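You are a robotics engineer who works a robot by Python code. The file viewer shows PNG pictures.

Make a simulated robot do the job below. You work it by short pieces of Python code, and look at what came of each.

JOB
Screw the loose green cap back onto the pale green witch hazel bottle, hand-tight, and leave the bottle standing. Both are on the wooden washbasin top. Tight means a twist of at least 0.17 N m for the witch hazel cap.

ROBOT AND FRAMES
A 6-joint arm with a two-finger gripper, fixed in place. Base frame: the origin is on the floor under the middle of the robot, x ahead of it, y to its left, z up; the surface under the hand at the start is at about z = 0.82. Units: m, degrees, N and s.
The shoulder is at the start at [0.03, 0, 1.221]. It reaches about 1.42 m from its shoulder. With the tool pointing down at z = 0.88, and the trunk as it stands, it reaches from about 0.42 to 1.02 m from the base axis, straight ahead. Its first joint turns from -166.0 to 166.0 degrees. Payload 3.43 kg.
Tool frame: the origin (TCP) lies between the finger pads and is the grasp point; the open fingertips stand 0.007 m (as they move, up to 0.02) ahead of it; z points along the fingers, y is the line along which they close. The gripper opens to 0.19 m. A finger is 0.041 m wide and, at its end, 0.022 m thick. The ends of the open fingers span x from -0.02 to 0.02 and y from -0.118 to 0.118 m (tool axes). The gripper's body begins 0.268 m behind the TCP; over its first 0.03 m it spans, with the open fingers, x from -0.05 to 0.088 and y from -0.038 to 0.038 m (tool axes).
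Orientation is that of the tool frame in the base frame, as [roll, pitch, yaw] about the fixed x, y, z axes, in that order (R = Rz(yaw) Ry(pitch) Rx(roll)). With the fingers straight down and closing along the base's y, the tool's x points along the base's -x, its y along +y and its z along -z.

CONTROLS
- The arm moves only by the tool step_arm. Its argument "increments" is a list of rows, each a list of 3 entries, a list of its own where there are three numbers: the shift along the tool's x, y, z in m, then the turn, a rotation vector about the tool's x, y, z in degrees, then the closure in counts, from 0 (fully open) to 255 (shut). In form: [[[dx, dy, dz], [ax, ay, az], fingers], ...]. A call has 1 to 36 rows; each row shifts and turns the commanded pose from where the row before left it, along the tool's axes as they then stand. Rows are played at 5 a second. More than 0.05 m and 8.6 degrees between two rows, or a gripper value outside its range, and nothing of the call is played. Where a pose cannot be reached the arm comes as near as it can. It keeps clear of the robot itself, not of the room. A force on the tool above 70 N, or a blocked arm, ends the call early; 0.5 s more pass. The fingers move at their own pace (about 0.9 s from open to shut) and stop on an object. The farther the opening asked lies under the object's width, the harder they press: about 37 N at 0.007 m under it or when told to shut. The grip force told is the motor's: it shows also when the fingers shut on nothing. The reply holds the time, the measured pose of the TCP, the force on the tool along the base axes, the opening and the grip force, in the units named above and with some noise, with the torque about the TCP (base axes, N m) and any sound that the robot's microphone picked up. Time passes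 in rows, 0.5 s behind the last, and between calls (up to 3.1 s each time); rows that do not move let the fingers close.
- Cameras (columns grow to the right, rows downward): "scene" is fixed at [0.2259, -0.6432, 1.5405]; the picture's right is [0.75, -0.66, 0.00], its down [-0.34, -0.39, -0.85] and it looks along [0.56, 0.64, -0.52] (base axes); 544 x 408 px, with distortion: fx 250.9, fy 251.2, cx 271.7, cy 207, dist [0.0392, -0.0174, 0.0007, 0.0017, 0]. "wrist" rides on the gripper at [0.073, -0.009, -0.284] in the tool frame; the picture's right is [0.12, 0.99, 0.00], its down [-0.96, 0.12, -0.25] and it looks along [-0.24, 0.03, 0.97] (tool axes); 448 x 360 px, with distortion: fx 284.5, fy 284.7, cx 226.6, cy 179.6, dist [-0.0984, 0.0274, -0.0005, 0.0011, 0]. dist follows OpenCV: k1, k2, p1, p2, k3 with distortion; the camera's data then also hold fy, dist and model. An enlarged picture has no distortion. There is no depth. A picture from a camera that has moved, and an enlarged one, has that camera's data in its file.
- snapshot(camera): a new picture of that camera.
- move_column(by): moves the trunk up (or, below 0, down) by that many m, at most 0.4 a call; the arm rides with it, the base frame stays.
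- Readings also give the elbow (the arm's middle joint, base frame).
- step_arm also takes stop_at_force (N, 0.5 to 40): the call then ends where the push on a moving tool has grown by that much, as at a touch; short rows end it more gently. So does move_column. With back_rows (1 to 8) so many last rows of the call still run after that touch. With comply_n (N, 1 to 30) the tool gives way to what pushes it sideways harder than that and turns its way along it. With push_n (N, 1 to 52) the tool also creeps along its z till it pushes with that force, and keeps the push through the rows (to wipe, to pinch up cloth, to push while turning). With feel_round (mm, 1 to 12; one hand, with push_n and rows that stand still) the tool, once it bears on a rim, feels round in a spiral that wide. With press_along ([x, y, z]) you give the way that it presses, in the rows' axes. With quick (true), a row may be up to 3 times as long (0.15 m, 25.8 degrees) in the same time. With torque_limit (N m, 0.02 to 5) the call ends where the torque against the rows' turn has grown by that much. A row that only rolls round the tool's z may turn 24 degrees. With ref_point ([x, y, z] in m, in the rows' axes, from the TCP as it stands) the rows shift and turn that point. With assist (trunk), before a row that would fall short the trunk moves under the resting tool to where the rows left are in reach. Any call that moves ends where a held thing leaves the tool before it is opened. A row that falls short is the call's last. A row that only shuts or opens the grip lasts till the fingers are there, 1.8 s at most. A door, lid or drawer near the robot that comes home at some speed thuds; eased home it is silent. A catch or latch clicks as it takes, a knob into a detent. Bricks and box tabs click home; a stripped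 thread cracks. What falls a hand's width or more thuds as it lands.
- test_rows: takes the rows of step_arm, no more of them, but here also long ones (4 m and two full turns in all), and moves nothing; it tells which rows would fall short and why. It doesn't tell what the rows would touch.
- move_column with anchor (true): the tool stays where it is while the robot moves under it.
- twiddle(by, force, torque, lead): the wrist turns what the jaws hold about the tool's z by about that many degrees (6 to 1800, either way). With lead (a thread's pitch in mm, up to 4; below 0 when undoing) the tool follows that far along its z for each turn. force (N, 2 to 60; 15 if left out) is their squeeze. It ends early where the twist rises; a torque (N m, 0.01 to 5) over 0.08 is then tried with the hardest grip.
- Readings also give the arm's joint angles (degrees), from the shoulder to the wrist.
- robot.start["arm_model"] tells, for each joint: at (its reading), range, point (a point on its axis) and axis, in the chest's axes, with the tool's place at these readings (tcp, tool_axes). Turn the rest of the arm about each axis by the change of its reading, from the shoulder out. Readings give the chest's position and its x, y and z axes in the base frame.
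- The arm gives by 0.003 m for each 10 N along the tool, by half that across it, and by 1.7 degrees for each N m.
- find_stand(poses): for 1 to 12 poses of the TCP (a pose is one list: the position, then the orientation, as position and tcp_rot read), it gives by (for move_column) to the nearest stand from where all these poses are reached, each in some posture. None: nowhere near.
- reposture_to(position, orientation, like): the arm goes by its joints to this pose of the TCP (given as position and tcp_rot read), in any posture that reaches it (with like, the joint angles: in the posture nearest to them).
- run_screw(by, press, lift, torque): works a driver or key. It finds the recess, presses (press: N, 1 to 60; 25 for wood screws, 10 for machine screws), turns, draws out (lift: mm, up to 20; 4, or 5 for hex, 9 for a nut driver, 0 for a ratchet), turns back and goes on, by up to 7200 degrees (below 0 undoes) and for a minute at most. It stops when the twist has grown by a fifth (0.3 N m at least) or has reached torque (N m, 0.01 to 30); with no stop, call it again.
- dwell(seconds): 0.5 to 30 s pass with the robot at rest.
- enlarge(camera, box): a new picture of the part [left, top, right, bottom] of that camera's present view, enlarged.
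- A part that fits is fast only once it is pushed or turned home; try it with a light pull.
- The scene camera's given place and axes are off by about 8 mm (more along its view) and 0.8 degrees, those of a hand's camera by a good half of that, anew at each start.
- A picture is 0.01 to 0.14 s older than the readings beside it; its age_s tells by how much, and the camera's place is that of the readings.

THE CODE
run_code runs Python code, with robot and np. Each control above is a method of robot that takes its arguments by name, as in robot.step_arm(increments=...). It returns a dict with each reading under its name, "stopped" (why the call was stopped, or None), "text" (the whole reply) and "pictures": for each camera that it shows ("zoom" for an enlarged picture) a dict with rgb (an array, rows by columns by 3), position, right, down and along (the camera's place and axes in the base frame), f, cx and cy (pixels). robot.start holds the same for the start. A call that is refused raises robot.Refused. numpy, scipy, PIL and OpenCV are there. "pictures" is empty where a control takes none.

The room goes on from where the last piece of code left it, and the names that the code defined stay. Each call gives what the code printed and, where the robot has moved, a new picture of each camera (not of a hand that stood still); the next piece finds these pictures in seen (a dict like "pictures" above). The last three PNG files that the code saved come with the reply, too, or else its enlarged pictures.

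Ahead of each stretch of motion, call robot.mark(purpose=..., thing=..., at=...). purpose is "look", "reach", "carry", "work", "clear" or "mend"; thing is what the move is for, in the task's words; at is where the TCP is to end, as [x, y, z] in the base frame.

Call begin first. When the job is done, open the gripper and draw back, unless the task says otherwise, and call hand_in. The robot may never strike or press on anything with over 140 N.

Request:
begin()

```text
The code runs in /workdir/runs/start0.
t: 0.0
position: [0.7873, 0.0527, 1.2069]
tcp_rot: [-179.9, 0.1, -179.9]
wrist_force: [0.4, 0.5, 0.9]
torque: [0.01, -0.02, 0.01]
opening: 0.1901
grasp_force: 0.0
joint angles: [-3.9, 30.8, 0.0, 73.8, 0.0, 75.5, 4.0]
elbow: [0.3633, 0.0255, 1.688]
trunk travel left (down, up): [-0.198, 0.242]
chest position: [0.0008, 0.0, 1.2194]
chest axes: [[1.0, -0.0002, -0.0009], [0.0002, 1.0, 0.0], [0.0009, 0.0, 1.0]]
at 0 s; pictures: scene, wrist
```

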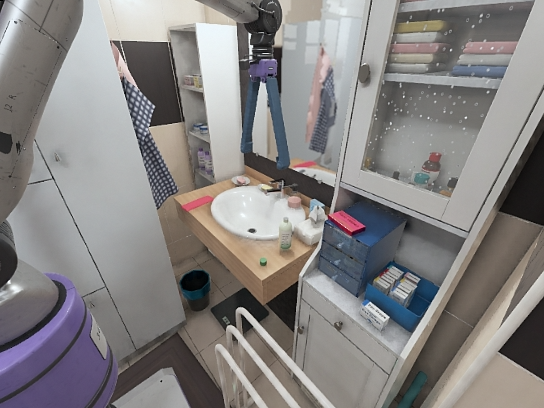

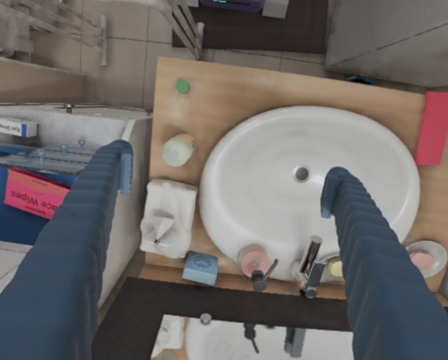

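```python
import json
from PIL import Image
s=robot.start
print({k:v for k,v in s.items() if k not in('pictures','text')})
for c,p in s['pictures'].items():
    print(c,{k:v for k,v in p.items() if k!='rgb'})
z1=robot.enlarge(camera='scene',box=[240,200,330,280])
z2=robot.enlarge(camera='wrist',box=[130,65,240,185])
for z in (z1,z2):
    p=z['pictures']['zoom']; print(p['rgb'].shape,{k:v for k,v in p.items() if k!='rgb'})
```

```text
{'stopped': None, 't': 0.0, 'position': [0.7873, 0.0527, 1.2069], 'tcp_rot': [-179.9, 0.1, -179.9], 'wrist_force': [0.4, 0.5, 0.9], 'torque': [0.01, -0.02, 0.01], 'opening': 0.1901, 'grasp_force': 0.0, 'joint angles': [-3.9, 30.8, 0.0, 73.8, 0.0, 75.5, 4.0], 'elbow': [0.3633, 0.0255, 1.688], 'trunk travel left (down, up)': [-0.198, 0.242], 'chest position': [0.0008, 0.0, 1.2194], 'chest axes': [[1.0, -0.0002, -0.0009], [0.0002, 1.0, 0.0], [0.0009, 0.0, 1.0]], 'arm_model': {'at': [-3.95, 30.78, 0.0, 73.77, -0.01, 75.46, 3.95], 'range': [[-164.0, 164.0], [-84.0, 118.0], [0.0, 0.0], [2.0, 147.0], [-164.0, 164.0], [-115.0, 115.0], [-172.0, 172.0]], 'point': [[0.029, 0.0, -0.1765], [0.0289, 0.0, 0.0015], [0.116, 0.006, 0.1485], [0.358, 0.0227, 0.4685], [0.5021, 0.0326, 0.4777], [0.7846, 0.0521, 0.4045], [0.7846, 0.0521, 0.3345]], 'axis': [[0.0009, 0.0, -1.0], [-0.0688, 0.9976, 0.0], [0.0, 0.0, 0.0], [-0.0688, 0.9976, 0.0], [0.9659, 0.0666, -0.2502], [-0.0689, 0.9976, -0.0001], [0.001, -0.0001, -1.0]], 'slides': [False, False, False, False, False, False, False], 'tcp': [0.785, 0.0521, -0.0105], 'tool_axes': [[-1.0, 0.0001, -0.001], [0.0001, 1.0, -0.0001], [0.001, -0.0001, -1.0]]}}
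scene {'position': array([ 0.2259, -0.6432,  1.5405]), 'right': array([ 0.7546, -0.6562,  0.    ]), 'down': array([-0.3419, -0.3931, -0.8536]), 'along': array([ 0.5602,  0.6441, -0.5209]), 'f': 250.9, 'cx': 271.7, 'cy': 207.0, 'fy': 251.2, 'dist': array([ 0.0392, -0.0174,  0.0007,  0.0017,  0.    ]), 'model': 'radial', 'age_s': 0.036}
wrist {'position': array([0.7144, 0.0444, 1.4895]), 'right': array([-1.198e-01,  9.928e-01,  6.000e-04]), 'down': array([0.9619, 0.116 , 0.2473]), 'along': array([ 0.2454,  0.0302, -0.969 ]), 'f': 284.5, 'cx': 226.6, 'cy': 179.6, 'fy': 284.7, 'dist': array([-0.0984,  0.0274, -0.0005,  0.0011,  0.    ]), 'model': 'radial', 'age_s': 0.025}
(410, 544, 3) {'position': array([ 0.2259, -0.6432,  1.5405]), 'right': array([ 0.7546, -0.6562,  0.    ]), 'down': array([-0.3419, -0.3931, -0.8536]), 'along': array([ 0.5602,  0.6441, -0.5209]), 'f': 1291.6, 'cx': 204.1, 'cy': 35.8, 'age_s': 0.036}
(358, 448, 3) {'position': array([0.7144, 0.0444, 1.4895]), 'right': array([-1.198e-01,  9.928e-01,  6.000e-04]), 'down': array([0.9619, 0.116 , 0.2473]), 'along': array([ 0.2454,  0.0302, -0.969 ]), 'f': 828.2, 'cx': 348.7, 'cy': 342.3, 'age_s': 0.025}
at 0 s; pictures: 002_zoom.png, 003_zoom.png
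```

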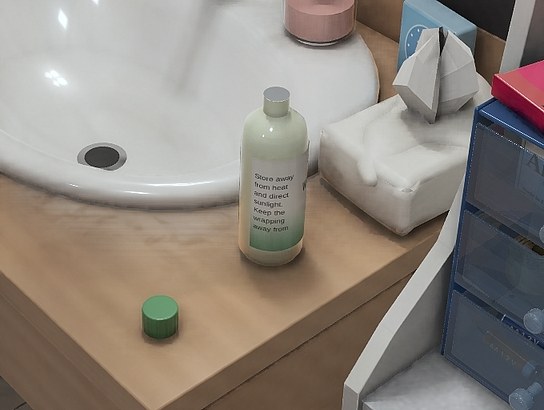

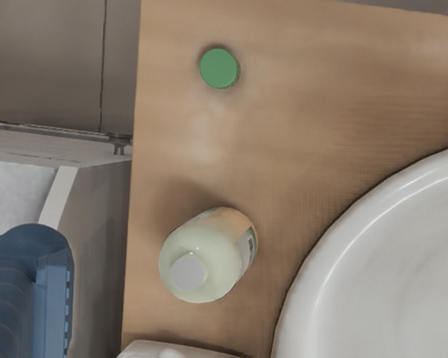

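```python
import cv2
from scipy.spatial.transform import Rotation as Rot
def ray(p,u,v):
    if 'dist' in p:
        K=np.array([[p['f'],0,p['cx']],[0,p.get('fy',p['f']),p['cy']],[0,0,1]])
        x,y=cv2.undistortPoints(np.array([[[u,v]]],float),K,np.array(p['dist']))[0,0]
    else:
        x,y=(u-p['cx'])/p['f'],(v-p['cy'])/p['f']
    d=np.array(p['along'])+x*np.array(p['right'])+y*np.array(p['down'])
    return np.array(p['position']),d/np.linalg.norm(d)
def tri(rs):
    A=np.zeros((3,3));b=np.zeros(3)
    for o,d in rs:
        M=np.eye(3)-np.outer(d,d);A+=M;b+=M@o
    X=np.linalg.solve(A,b)
    return X,[np.linalg.norm(np.cross(X-o,d)) for o,d in rs]
def atz(r,z):
    o,d=r;return o+d*(z-o[2])/d[2]
def proj(p,X):
    X=np.atleast_2d(X)-np.array(p['position'])
    R=np.array([p['right'],p['down'],p['along']])
    c=X@np.linalg.inv(R)
    if 'dist' in p:
        K=np.array([[p['f'],0,p['cx']],[0,p.get('fy',p['f']),p['cy']],[0,0,1]])
        return cv2.projectPoints(c,np.zeros(3),np.zeros(3),K,np.array(p['dist']))[0][:,0]
    return np.c_[p['cx']+p['f']*c[:,0]/c[:,2],p['cy']+p['f']*c[:,1]/c[:,2]]
a=z1['pictures']['zoom'];b=z2['pictures']['zoom']
print('cap top',tri([ray(a,160,306),ray(b,217.5,68)]))
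print('neck top',tri([ray(a,276.5,94),ray(b,187,273)]))
zs_cap=robot.enlarge(camera='scene',box=[248,247,280,275])['pictures']['zoom']
zs_bot=robot.enlarge(camera='scene',box=[262,212,310,256])['pictures']['zoom']
zw_bot=robot.enlarge(camera='wrist',box=[152,127,204,173])['pictures']['zoom']
```

```text
cap top (array([ 0.68396372, -0.05935993,  0.84383619]), [np.float64(0.0035405658242634564), np.float64(0.0035405658242634234)])
neck top (array([ 0.81477439, -0.0474315 ,  0.97618841]), [np.float64(0.003235303258305129), np.float64(0.00323530325830532)])
at 0 s; pictures: 004_zoom.png, 005_zoom.png, 006_zoom.png
```

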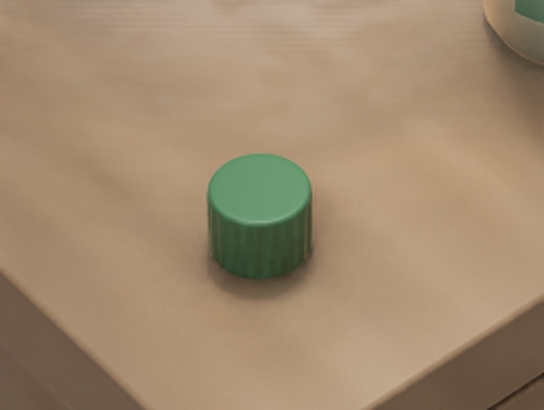

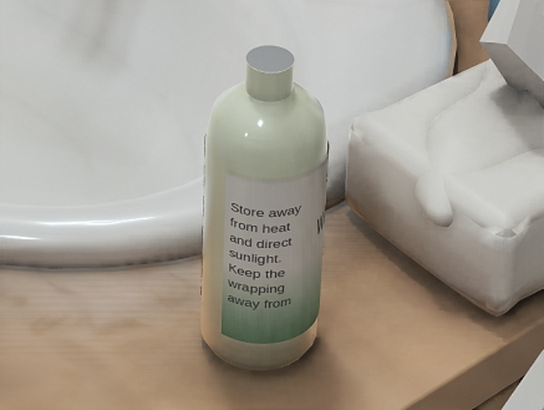

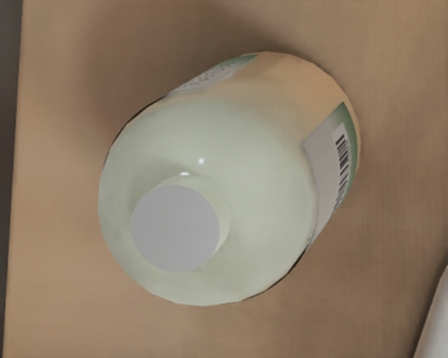

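```python
zs_room=robot.enlarge(camera='scene',box=[200,0,440,280])['pictures']['zoom']
zs_fing=robot.enlarge(camera='scene',box=[215,0,320,180])['pictures']['zoom']
w0=robot.start['pictures']['wrist']
Image.fromarray(w0['rgb']).resize((1344,1080),Image.LANCZOS).save('w0.png')
Image.fromarray(zs_room['rgb']).resize((1088,820),Image.LANCZOS).save('s0.png')
Image.fromarray(zs_fing['rgb']).resize((1088,820),Image.LANCZOS).save('s1.png')
```

```text
at 0 s; pictures: w0.png, s0.png, s1.png
```

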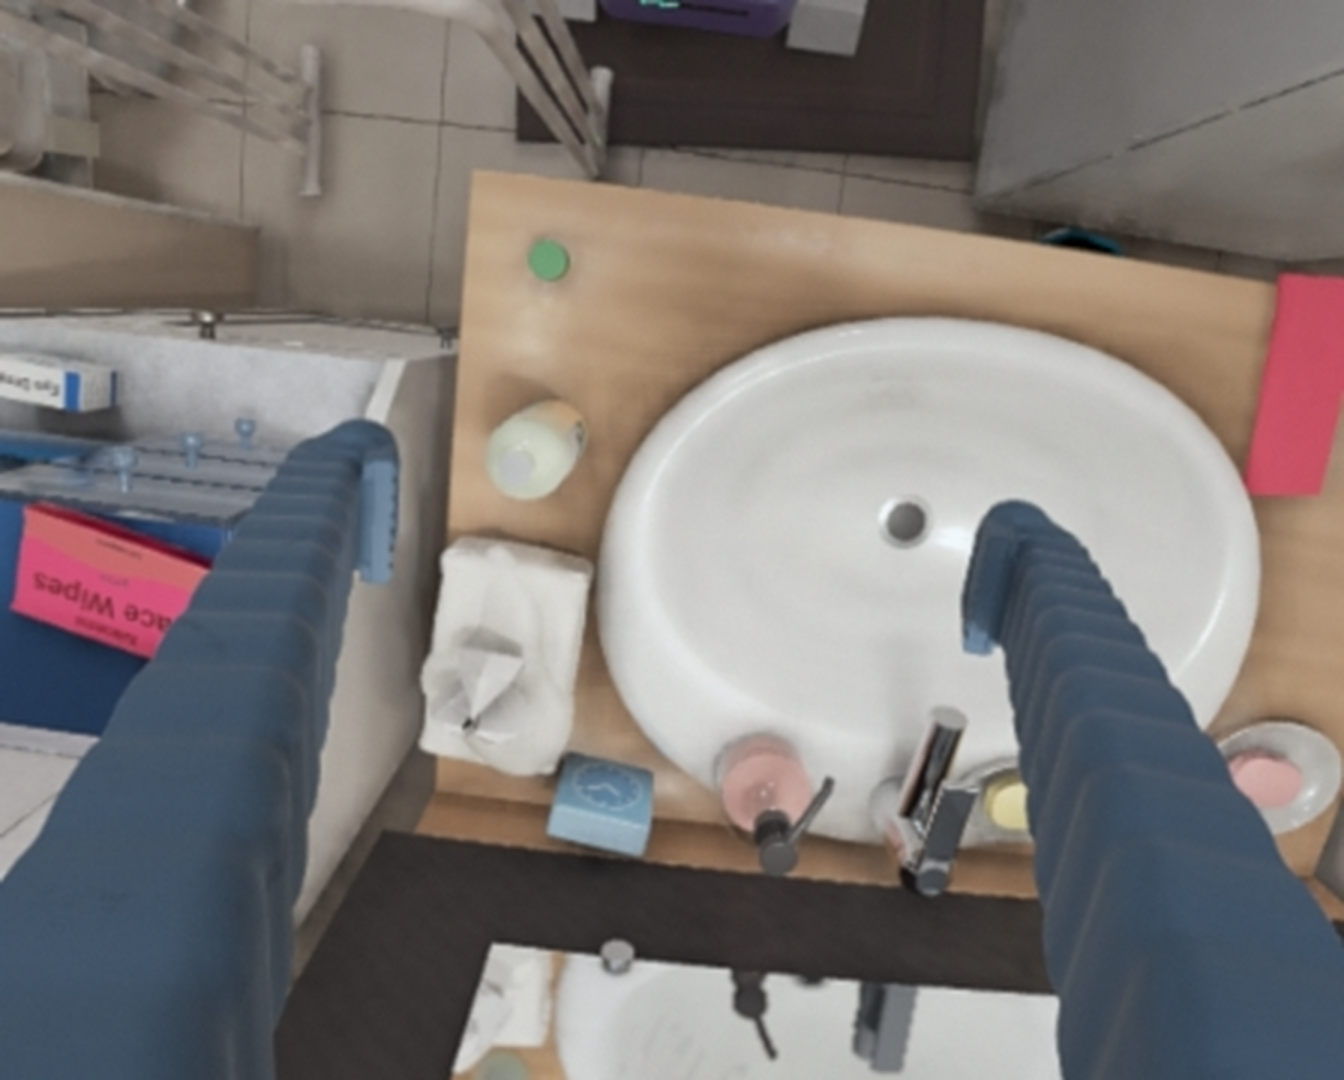

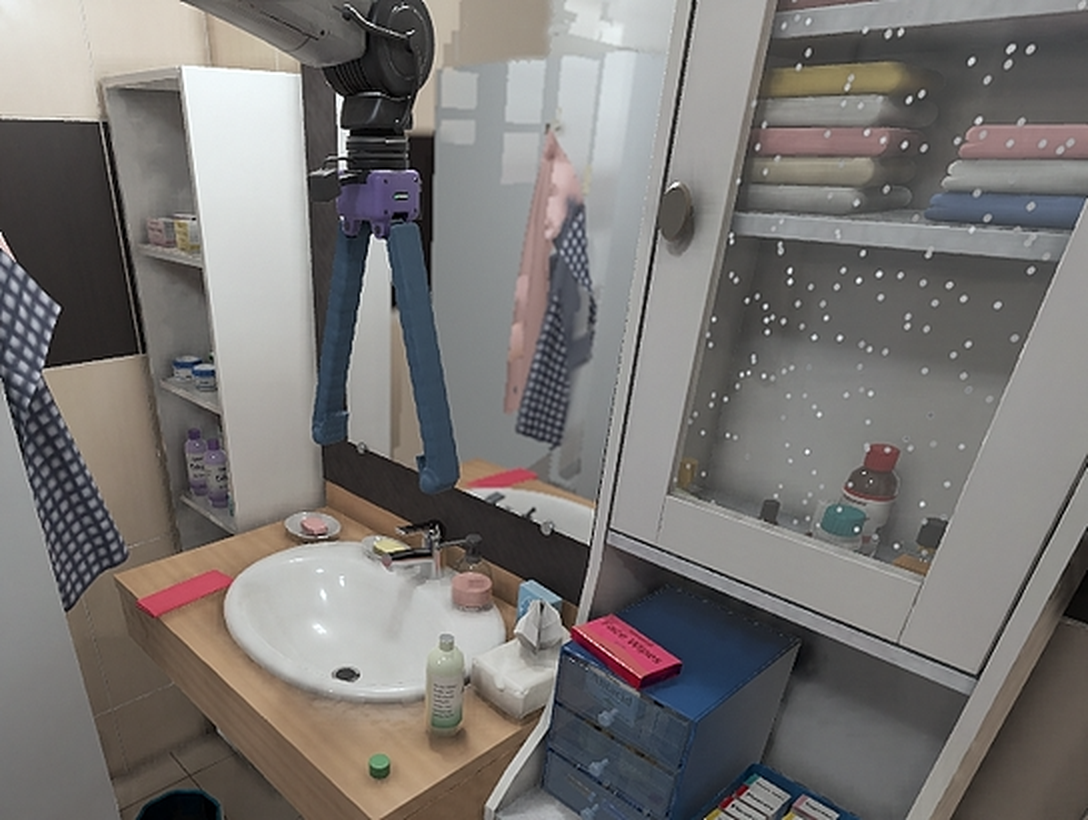

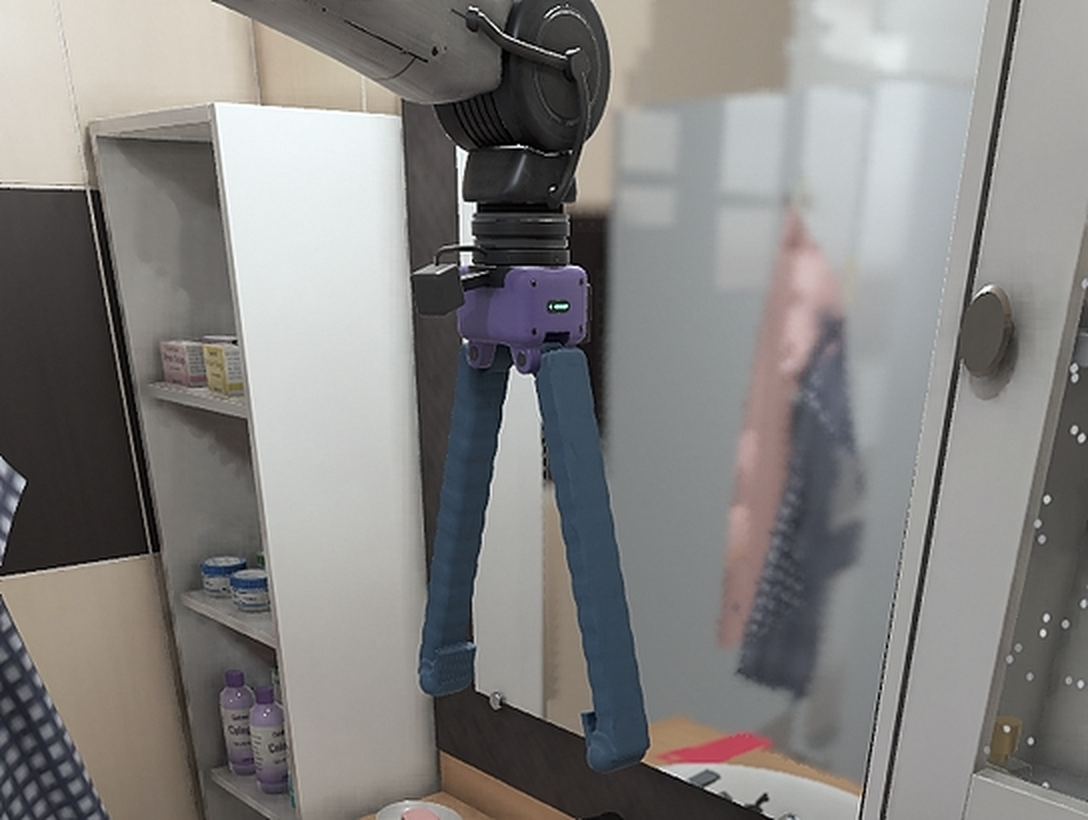

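```python
X,e=tri([ray(a,345,381),ray(w0,405/3,360/3)]);print('side panel corner',X,e)
print('table corner',tri([ray(zs_room,113/2,577/2)]) if False else atz(ray(w0,473/3,171/3),0.82), atz(ray(w0,447/3,520/3),0.82),atz(ray(w0,1270/3,280/3),0.82))
for uv in [(580,600),(620,330),(675,10)]:
    o,d=ray(zs_room,uv[0]/2,uv[1]/2)
    for y in (X[1],X[1]-0.02): print(uv,o+d*(y-o[1])/d[1])
o,d=ray(zs_room,675/2,210/2);print('knob',o+d*(0.85-o[0])/d[0])
print('wipes corner',tri([ray(zs_room,571/2,630/2),ray(w0,215/3,560/3)]),tri([ray(zs_room,640/2,680/2),ray(w0,27/3,510/3)]))
C,e=tri([ray(zs_cap,260,188),ray(b,217.5,68)]);print(C,e)
N,e=tri([ray(zs_bot,270.3,58.5),ray(zw_bot,175.5,227.5)]);print(N,e)
def depth(p,X): return (X-p['position'])@p['along']
print('cap d',104/zs_cap['f']*depth(zs_cap,C),'neck d',47/zs_bot['f']*depth(zs_bot,N),88/zw_bot['f']*depth(zw_bot,N),'bottle d',124/zs_bot['f']*depth(zs_bot,N-[0,0,.05]))
for h in (0.02,0.022,0.024):print(h,proj(zs_cap,C-[0,0,h])-proj(zs_cap,C))
for h in (0.016,0.018,0.02,0.15,0.16,0.17):print(h,proj(zs_bot,N-[0,0,h])-proj(zs_bot,N))
```

```text
side panel corner [ 0.77210072 -0.17536338  0.79328817] [np.float64(0.003710070058174486), np.float64(0.0037100700581744403)]
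table corner [ 0.62193548 -0.12174889  0.82      ] [ 0.89096729 -0.1241759   0.82      ] [0.61988515 0.50119719 0.82      ]
(580, 600) [ 0.92979934 -0.17536338  1.04861132]
(580, 600) [ 0.89970767 -0.19536338  1.06963955]
(620, 330) [ 0.93220881 -0.17536338  1.37843096]
(620, 330) [ 0.90201413 -0.19536338  1.38535941]
(675, 10) [ 0.94573176 -0.17536338  1.64408664]
(675, 10) [ 0.91495898 -0.19536338  1.63965831]
knob [ 0.85       -0.2657982   1.49749326]
wipes corner (array([ 0.87462782, -0.20293757,  1.03883375]), [np.float64(0.00258312040770405), np.float64(0.002583120407703951)]) (array([ 0.85713406, -0.31531806,  1.03731065]), [np.float64(0.00018104239194028122), np.float64(0.00018104239194031648)])
[ 0.68393624 -0.05950655  0.8429831 ] [np.float64(0.003561122172925399), np.float64(0.0035611221729252053)]
[ 0.81518744 -0.04703801  0.97607402] [np.float64(0.0033051785626128714), np.float64(0.0033051785626126576)]
cap d 0.028021991373779098 neck d 0.020245028173429595 0.02083324037077116 bottle d 0.05479234126372045
0.02 [[ 1.43909896 54.65700771]]
0.022 [[ 1.5813715 60.0605218]]
0.024 [[ 1.72335003 65.45286942]]
0.016 [[-1.01668643 30.5707918 ]]
0.018 [[-1.14260097 34.35692201]]
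0.02 [[-1.2682579  38.13530589]]
0.15 [[ -8.91888039 268.1822306 ]]
0.16 [[ -9.4680633  284.69563703]]
0.17 [[-10.01202846 301.05215079]]
at 0 s; pictures: none, as the robot has not moved
```

```python
def Rm(rpy): return Rot.from_euler('xyz',rpy,degrees=True).as_matrix()
R0=np.diag([-1.,1,-1])
def Rz_tool(a): return R0@Rot.from_euler('z',a,degrees=True).as_matrix()
def cnt(w): return float(np.clip(255*(1-w/0.19),0,255))
def rows_from(p,R,poses):
    rows=[]
    for q,Q,g in poses:
        rows.append([list(map(float,R.T@(q-p))),list(map(float,Rot.from_matrix(R.T@Q).as_rotvec(degrees=True))),int(round(g))])
        p,R=q,Q
    return rows
def show(r): print({k:r[k] for k in r if k not in('pictures','text','chest axes','arm_model','elbow')})
def zoom_at(cam,pic,X,half):
    u,v=proj(pic,X)[0]; H,W=pic['rgb'].shape[:2]
    hw=half*W/H
    l=int(np.clip(round(u-hw),0,W-2*hw));t=int(np.clip(round(v-half),0,H-2*half))
    return robot.enlarge(camera=cam,box=[l,t,int(l+2*hw),int(t+2*half)])['pictures']['zoom']
views=[]
TC=np.array([0.622,-0.1217,0.82])
views.append(dict(r=robot.start,full=w0,cap=zoom_at('wrist',w0,C,30),neck=zoom_at('wrist',w0,N,30),corner=zoom_at('wrist',w0,TC,30)))
p0=np.array(s['position']);Rs=Rm(s['tcp_rot'])
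YAW=-150
hover=np.array([C[0],C[1],0.91])
def path1(t):
    # quadratic Bezier that ends going straight down
    c=np.array([C[0],C[1],1.07])
    return (1-t)**2*p0+2*t*(1-t)*c+t*t*hover
n=24
poses=[(path1(i/n),Rz_tool(YAW*i/n),cnt(0.19+(0.06-0.19)*min(1,i/8))) for i in range(1,n+1)]
print(robot.test_rows(increments=rows_from(p0,Rs,poses+[(np.array([C[0],C[1],0.845]),Rz_tool(YAW),170),(np.array([C[0],C[1],1.03]),Rz_tool(YAW),170),(np.array([N[0],N[1],1.03]),Rz_tool(YAW),170),(np.array([N[0],N[1],0.98]),Rz_tool(YAW),170)]))['text'])
```

```text
every row is in reach
at 0 s; pictures: scene, wrist, 009_zoom.png, 010_zoom.png, 011_zoom.png
```

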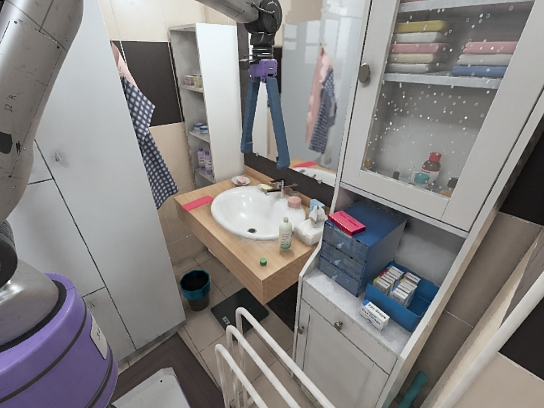

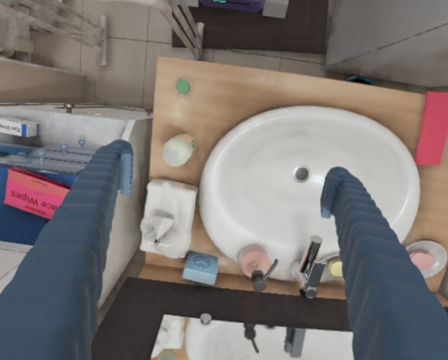

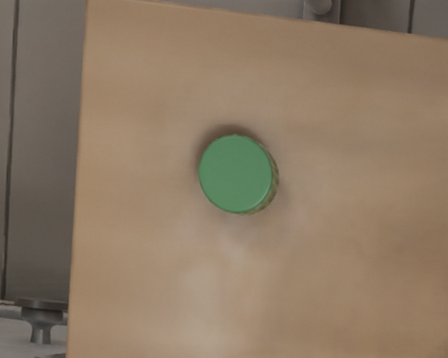

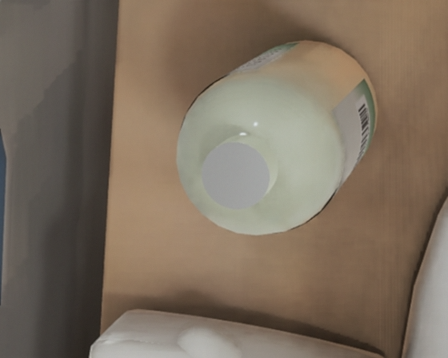

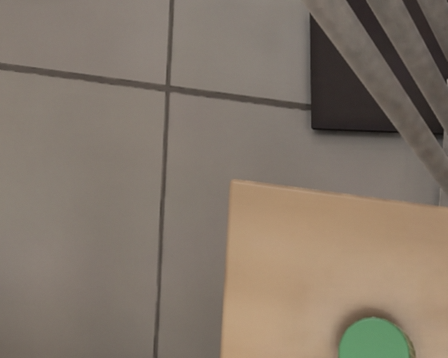

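```python
robot.mark(purpose='reach',thing='green cap',at=[float(C[0]),float(C[1]),0.846])
n=20
poses=[(path1(i/n),Rz_tool(YAW*i/n),cnt(0.19+(0.06-0.19)*min(1,i/16))) for i in range(1,n+1)]
r=robot.step_arm(increments=rows_from(p0,Rs,poses[:10]))
show(r);print(poses[9][0],Rot.from_matrix(poses[9][1]).as_euler('xyz',degrees=True))
def grab(r,half=30,names=('corner','cap','neck')):
    rr=robot.snapshot(camera='wrist');f=rr['pictures']['wrist']
    v=dict(r=r,rr=rr,full=f)
    for k in names:
        X={'corner':TC,'cap':C,'neck':N}[k]
        u=proj(f,X)[0]
        if 5<u[0]<443 and 5<u[1]<355: v[k]=zoom_at('wrist',f,X,half)
    views.append(v);return v
v=grab(r);print(v['rr']['text'])
```

```text
{'stopped': None, 't': 2.6, 'position': [0.708, -0.0314, 1.0645], 'tcp_rot': [-179.9, 0.0, -105.2], 'wrist_force': [0.1, 1.3, -0.5], 'torque': [0.03, 0.01, -0.01], 'opening': 0.1083, 'grasp_force': 0.2, 'joint angles': [2.7, 27.9, 0.0, 98.9, 0.1, 53.1, -77.7], "joints allow a turn about the tool's z of": [250.0, -90.0], 'trunk travel left (down, up)': [-0.198, 0.242], 'chest position': [0.0007, -0.0001, 1.2194]}
[ 0.70977718 -0.03145491  1.064225  ] [ 180.    0. -105.]
taken
at 3 s; pictures: scene, wrist, 016_zoom.png, 017_zoom.png, 018_zoom.png
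```

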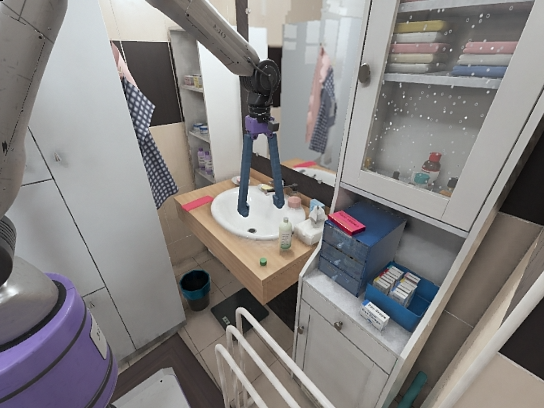

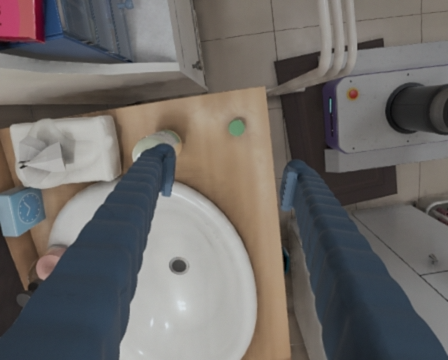

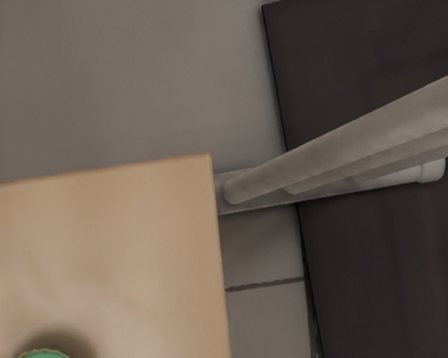

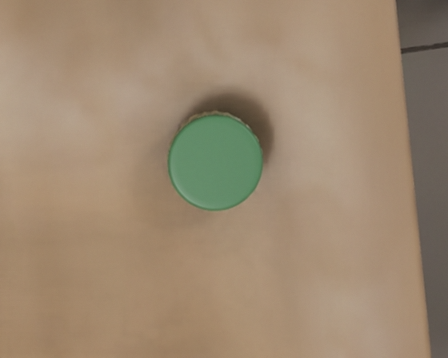

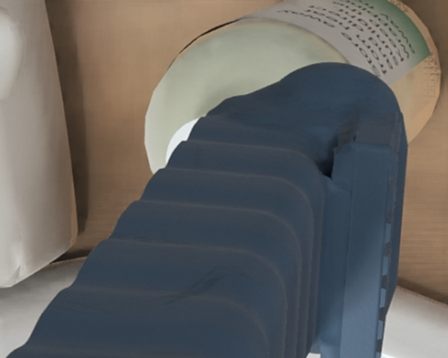

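```python
views[1].pop('neck')
r=robot.step_arm(increments=rows_from(poses[9][0],poses[9][1],poses[10:]))
show(r);print(poses[-1][0],Rot.from_matrix(poses[-1][1]).as_euler('xyz',degrees=True))
v=grab(r)
```

```text
{'stopped': None, 't': 5.8, 'position': [0.6826, -0.0589, 0.9101], 'tcp_rot': [179.8, 0.2, -30.3], 'wrist_force': [0.3, 0.0, 0.2], 'torque': [0.0, 0.03, 0.01], 'opening': 0.0605, 'grasp_force': 0.1, 'joint angles': [5.2, 36.2, 0.0, 108.9, -0.2, 35.1, -154.8], "joints allow a turn about the tool's z of": [320.0, -10.0], 'trunk travel left (down, up)': [-0.198, 0.242], 'chest position': [0.0007, 0.0, 1.2194]}
[ 0.68393624 -0.05950655  0.91      ] [180.   0. -30.]
at 6 s; pictures: scene, wrist, 022_zoom.png, 023_zoom.png, 024_zoom.png
```

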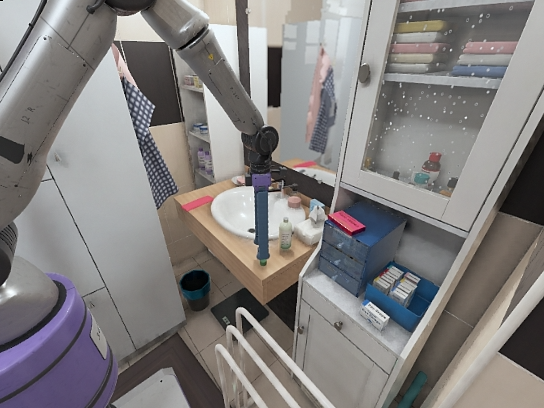

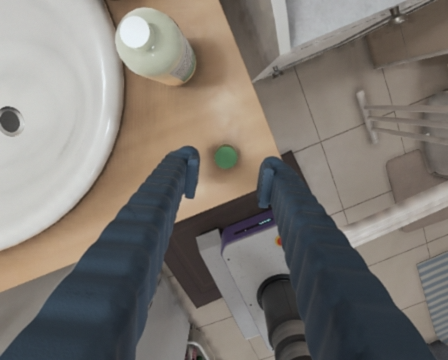

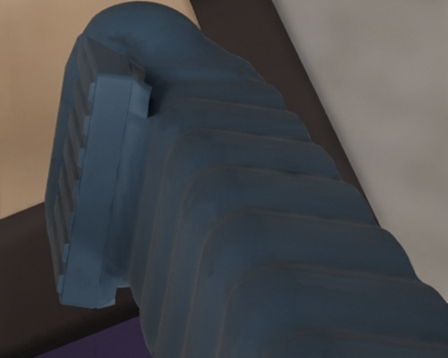

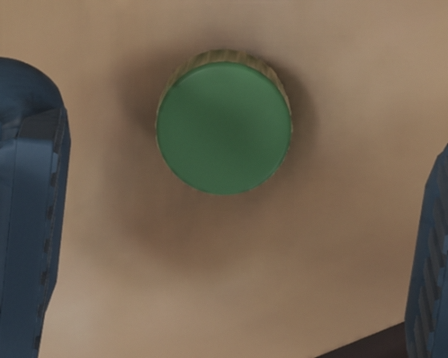

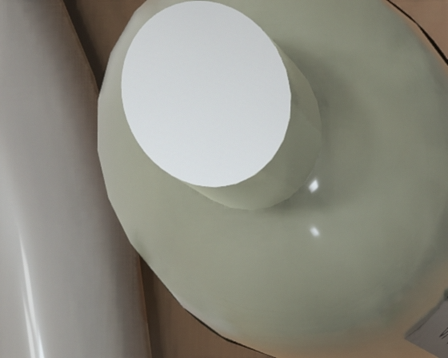

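```python
views[2].pop('corner')
zf2=robot.enlarge(camera='wrist',box=[172,130,290,225])['pictures']['zoom']
zs2=robot.enlarge(camera='scene',box=[235,230,291,272])['pictures']['zoom']
zb2=robot.enlarge(camera='wrist',box=[100,0,218,95])['pictures']['zoom']
def sv(p,name,k=2):
    im=Image.fromarray(p['rgb']);im.resize((im.width*k,im.height*k),Image.BICUBIC).save(name)
def svb(p,name,k=2,g=0.6):
    im=Image.fromarray((255*(p['rgb']/255.)**g).astype(np.uint8));im.resize((im.width*k,im.height*k),Image.BICUBIC).save(name)
svb(zf2,'a.png',3);sv(zs2,'b.png');sv(zb2,'c.png')
for v in views:
    R=Rm(v['r']['tcp_rot']);p=np.array(v['r']['position']);f=v['full']
    print(R.T@(f['position']-p),R.T@f['right'],R.T@f['along'],f['position'],v['cap']['position'])
print(zf2['position'],zb2['position'],seen['wrist']['position'])
print({k:x for k,x in v['rr'].items() if k!='pictures'})
```

```text
[ 0.07242103 -0.00866619 -0.28271213] [ 0.11806583  0.99300466 -0.00253919] [-0.24376074  0.03146357  0.96937348] [0.7144 0.0444 1.4895] [0.7144 0.0444 1.4895]
[ 0.07266424 -0.00956575 -0.28458374] [1.22386005e-01 9.92432213e-01 1.67880163e-04] [-0.247244    0.03031645  0.96844856] [ 0.6977 -0.1039  1.3491] [ 0.6977 -0.1039  1.3491]
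[ 0.07284664 -0.00903342 -0.28218925] [ 1.18590330e-01  9.93018722e-01 -4.47701868e-04] [-0.24560781  0.02976787  0.96887305] [ 0.7514 -0.0875  1.192 ] [ 0.7514 -0.0875  1.192 ]
[ 0.7514 -0.0875  1.192 ] [ 0.7514 -0.0875  1.192 ] [ 0.7514 -0.0875  1.192 ]
{'stopped': None, 'text': 'taken', 'taken': ''}
at 6 s; pictures: a.png, b.png, c.png
```

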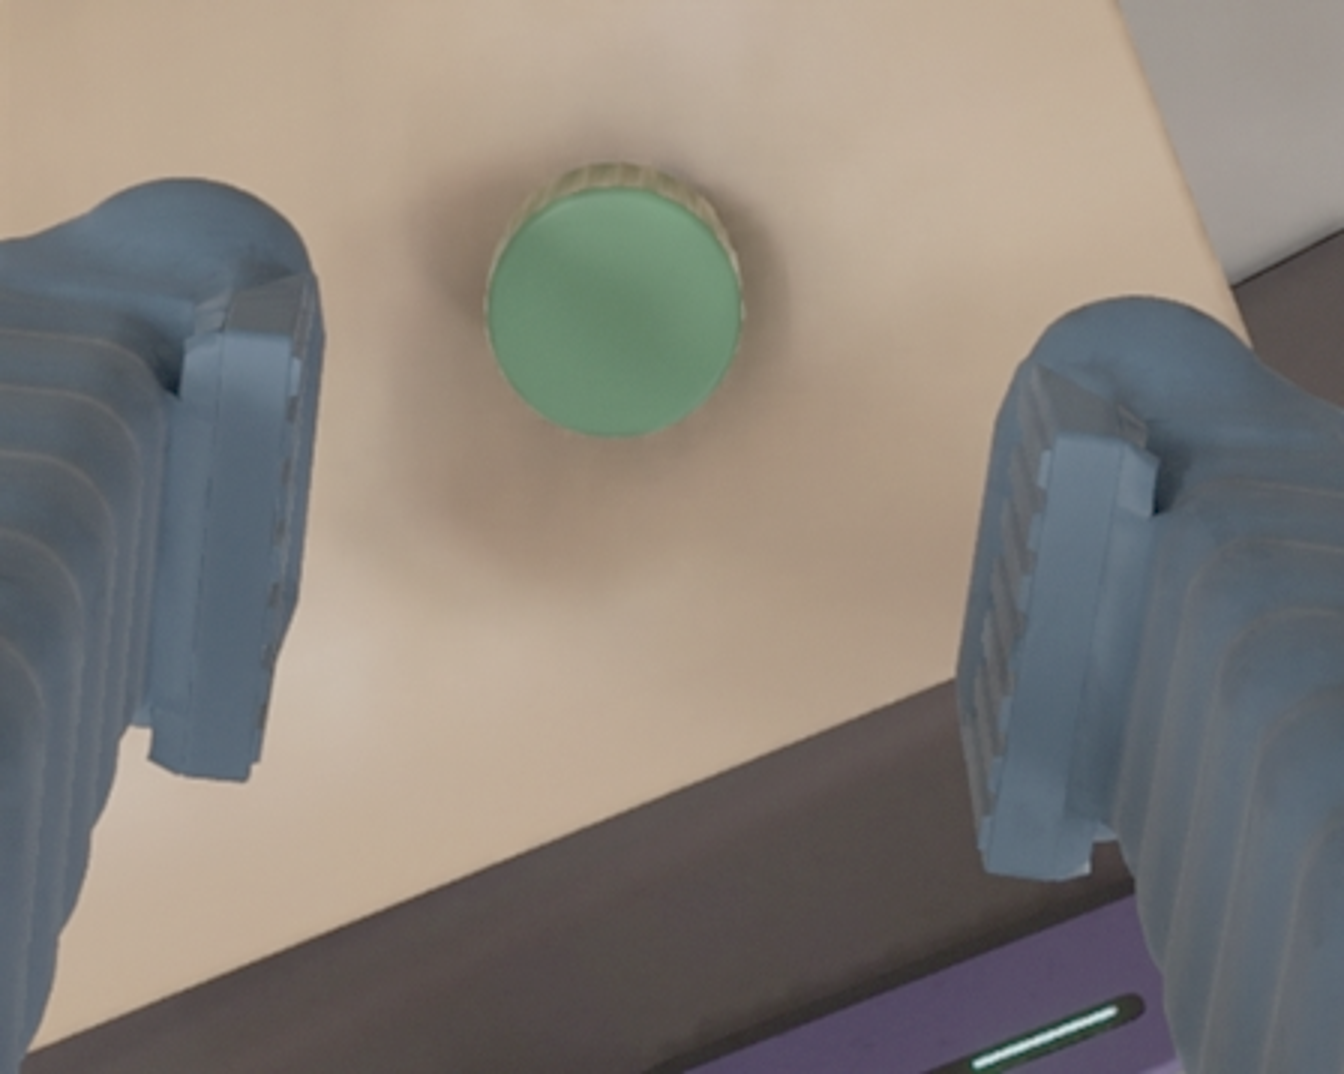

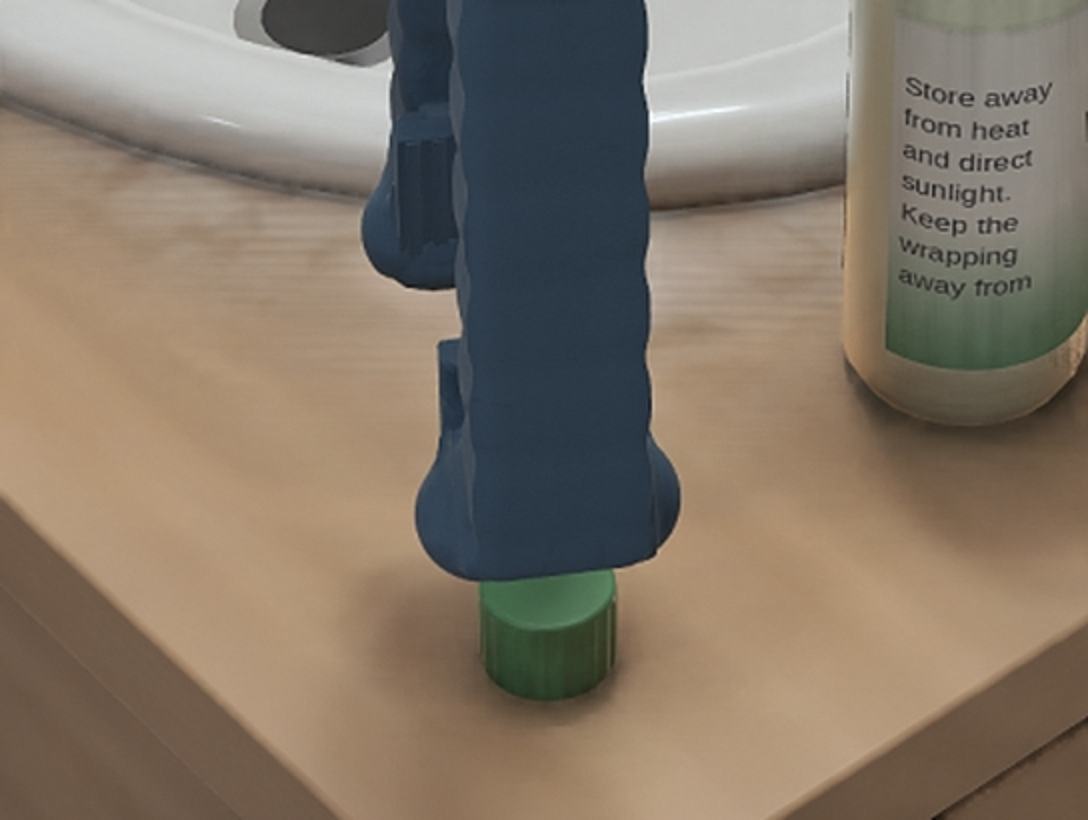

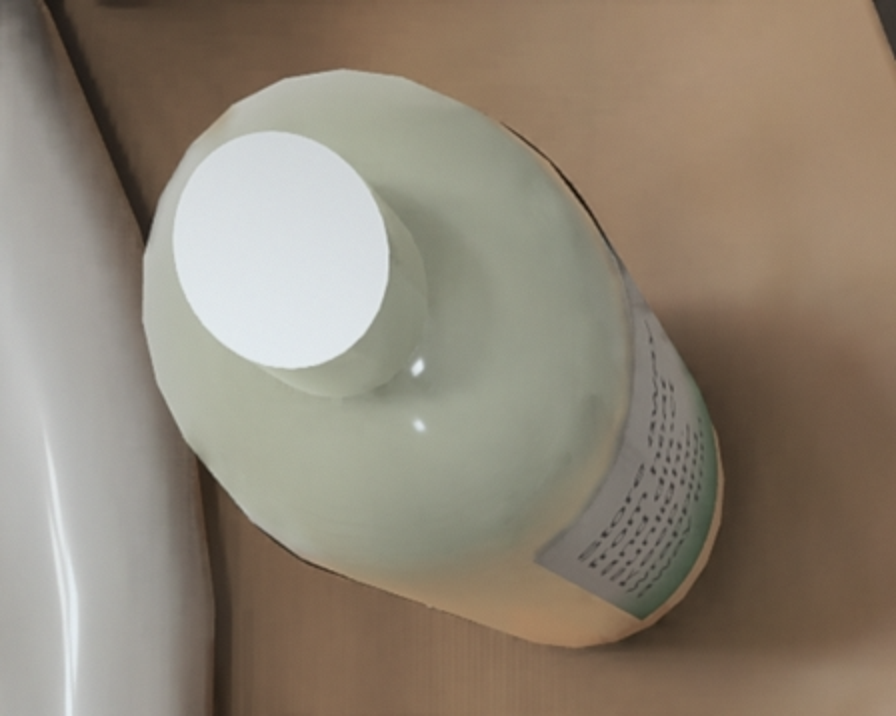

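```python
from scipy.optimize import least_squares
from scipy import ndimage as ndi
def contour(mask,seed):
    lab,_=ndi.label(mask);m=ndi.binary_fill_holes(lab==lab[seed[1],seed[0]])
    m=ndi.binary_opening(m,iterations=2)
    big=cv2.resize(cv2.GaussianBlur(m.astype(np.float32),(0,0),1.0),None,fx=4,fy=4,interpolation=cv2.INTER_LINEAR)>0.5
    c=max(cv2.findContours(big.astype(np.uint8),cv2.RETR_EXTERNAL,cv2.CHAIN_APPROX_NONE)[0],key=len)[:,0].astype(float)
    return (c+0.5)/4-0.5
def ell(c,n=16):
    (cx,cy),(A,B),an=cv2.fitEllipse(c.astype(np.float32));t=np.linspace(0,2*np.pi,n,endpoint=False);an=np.radians(an)
    print('ell',np.round([cx,cy,A,B],1))
    return np.c_[cx+A/2*np.cos(t)*np.cos(an)-B/2*np.sin(t)*np.sin(an),cy+A/2*np.cos(t)*np.sin(an)+B/2*np.sin(t)*np.cos(an)]
def green(p,seed):
    I=cv2.GaussianBlur(p['rgb'].astype(float),(0,0),0.7);q=(I[...,1]-I[...,0])/(I[...,1]+I[...,0]+1)
    return ell(contour(q>0.09,seed))
def grey(p,seed):
    I=cv2.GaussianBlur(p['rgb'].astype(float),(0,0),1.0);q=(I[...,2]-I[...,1])/(I[...,1]+I[...,2]+1)
    return ell(contour(q>-0.02,seed))
circ=[('w',views[0]['cap'],'cap',green(views[0]['cap'],(236,174))),
('w',views[1]['cap'],'cap',green(views[1]['cap'],(215,162))),
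('w',views[2]['cap'],'cap',green(views[2]['cap'],(224,128))),
('w',views[0]['neck'],'neck',grey(views[0]['neck'],(236,175))),
('w',zb2,'neck',grey(zb2,(140,124))),
('s',zs_bot,'neck',grey(zs_bot,(270,58)))]
ims=[]
for _,p,k,e in circ:
    im=cv2.resize(p['rgb'],None,fx=2,fy=2,interpolation=cv2.INTER_CUBIC)
    for u in e: cv2.circle(im,(int(round(u[0]*2+.5)),int(round(u[1]*2+.5))),2,(255,0,0),-1)
    c=(e.mean(0)*2).astype(int);im=np.pad(im,((200,200),(200,200),(0,0)))
    ims.append(im[c[1]:c[1]+400,c[0]:c[0]+400])
Image.fromarray(np.vstack([np.hstack(ims[:3]),np.hstack(ims[3:])])).save('a.png')
# sift matches among wrist full views
sift=cv2.SIFT_create(contrastThreshold=0.01)
def feats(f):
    g=cv2.cvtColor(f['rgb'],cv2.COLOR_RGB2GRAY);return sift.detectAndCompute(g,None)
F=[feats(v['full']) for v in views]
def match(i,j):
    out=[]
    for m,n_ in cv2.BFMatcher().knnMatch(F[i][1],F[j][1],k=2):
        if m.distance<0.8*n_.distance:
            u=np.array(F[i][0][m.queryIdx].pt)-0.25;w=np.array(F[j][0][m.trainIdx].pt)-0.25
            X,e=tri([ray(views[i]['full'],*u),ray(views[j]['full'],*w)])
            if max(e)<0.008 and -0.15<X[2]<1.1 and X[0]<1.08: out.append((i,j,u,w,X))
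    return out
M=match(0,1)+match(0,2)+match(1,2)
print(len(M));
for m in M: print(m[0],m[1],m[2].round(1),m[3].round(1),m[4].round(3))
```

```text
ell [235.3 173.5  72.8  77.7]
ell [214.9 162.   93.7  95.1]
ell [223.4 127.8 131.9 133.6]
ell [235.3 175.2  63.9  67.6]
ell [137.2 123.7 109.2 123.6]
ell [237.7 125.7 280.4 588.9]
37
0 1 [ 65.  190.6] [32.7 35.4] [ 0.872 -0.199  1.066]
0 1 [ 65.8 190.3] [32.7 35.4] [ 0.872 -0.199  1.065]
0 1 [ 83.6 140.7] [132.    6.6] [ 0.837 -0.301  0.803]
0 1 [164.9 234.8] [ 35.8 169.7] [ 0.988 -0.055  0.951]
0 1 [179.7 214.7] [ 72.8 170.7] [ 0.967 -0.036  0.889]
0 1 [185.  129.2] [187.4 137.5] [ 0.784 -0.054  0.766]
0 1 [200.7  58. ] [269.6  97.4] [ 0.483 -0.12  -0.079]
0 1 [208.3 239.7] [ 60.8 205.3] [1.047 0.035 0.833]
0 1 [209.4  52. ] [277.2 104. ] [ 0.438 -0.083 -0.141]
0 1 [288.7 102.1] [249.7 241. ] [0.686 0.197 0.759]
0 1 [353.   76.9] [287.  253.4] [0.505 0.611 0.127]
0 1 [358.9  79.7] [285.2 259. ] [0.513 0.645 0.118]
0 2 [60.6 11.5] [423.3 129.7] [ 0.359 -0.785  0.081]
0 2 [ 76.6 112.8] [381.8  12.8] [ 0.769 -0.279  0.872]
0 2 [121.2  70.1] [333.7 104.8] [ 0.603 -0.45   0.15 ]
0 2 [136.5 122.4] [277.6  53.8] [ 0.789 -0.201  0.692]
0 2 [265.   12.7] [215.6 231.7] [ 0.232  0.184 -0.055]
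0 2 [265.   12.7] [215.6 231.7] [ 0.232  0.184 -0.055]
0 2 [270.2 105. ] [ 63.2 221.4] [0.705 0.133 0.898]
1 2 [152.4 123.3] [197.9  33.1] [ 0.893 -0.093  0.624]
1 2 [153.5 130.8] [190.7  35.7] [ 0.857 -0.08   0.765]
1 2 [161.3  53.6] [296.8  23.1] [ 0.816 -0.228  0.749]
1 2 [181.1  50.2] [304.6  45.9] [ 0.782 -0.236  0.719]
1 2 [184.5 185.8] [104.2 161.5] [ 0.751 -0.034  1.08 ]
1 2 [187.4 137.5] [188.6  91. ] [ 0.798 -0.045  0.698]
1 2 [216.4 208.4] [104.2 161.5] [0.749 0.086 0.826]
1 2 [326.5 151.2] [215.6 231.7] [ 0.227  0.189 -0.081]
1 2 [326.9 151.9] [215.6 231.7] [ 0.211  0.199 -0.119]
1 2 [326.9 151.9] [215.6 231.7] [ 0.211  0.199 -0.119]
1 2 [327.3 119.3] [250.9 221.4] [ 0.225  0.016 -0.043]
1 2 [328.  147.1] [220.5 231.6] [ 0.214  0.169 -0.091]
1 2 [365.7 218.7] [163.2 298.3] [0.174 0.436 0.235]
1 2 [393.6 190.4] [197.1 305.6] [-0.125  0.451 -0.073]
1 2 [423.1 209.5] [189.6 338.5] [-0.25   0.551 -0.003]
1 2 [426.1 206.2] [196.4 340.5] [-0.231  0.505  0.048]
1 2 [429.2 203.2] [196.4 340.5] [-0.305  0.539 -0.036]
1 2 [431.6 127.3] [273.1 324.3] [-0.063  0.069  0.299]
at 6 s; pictures: a.png
```

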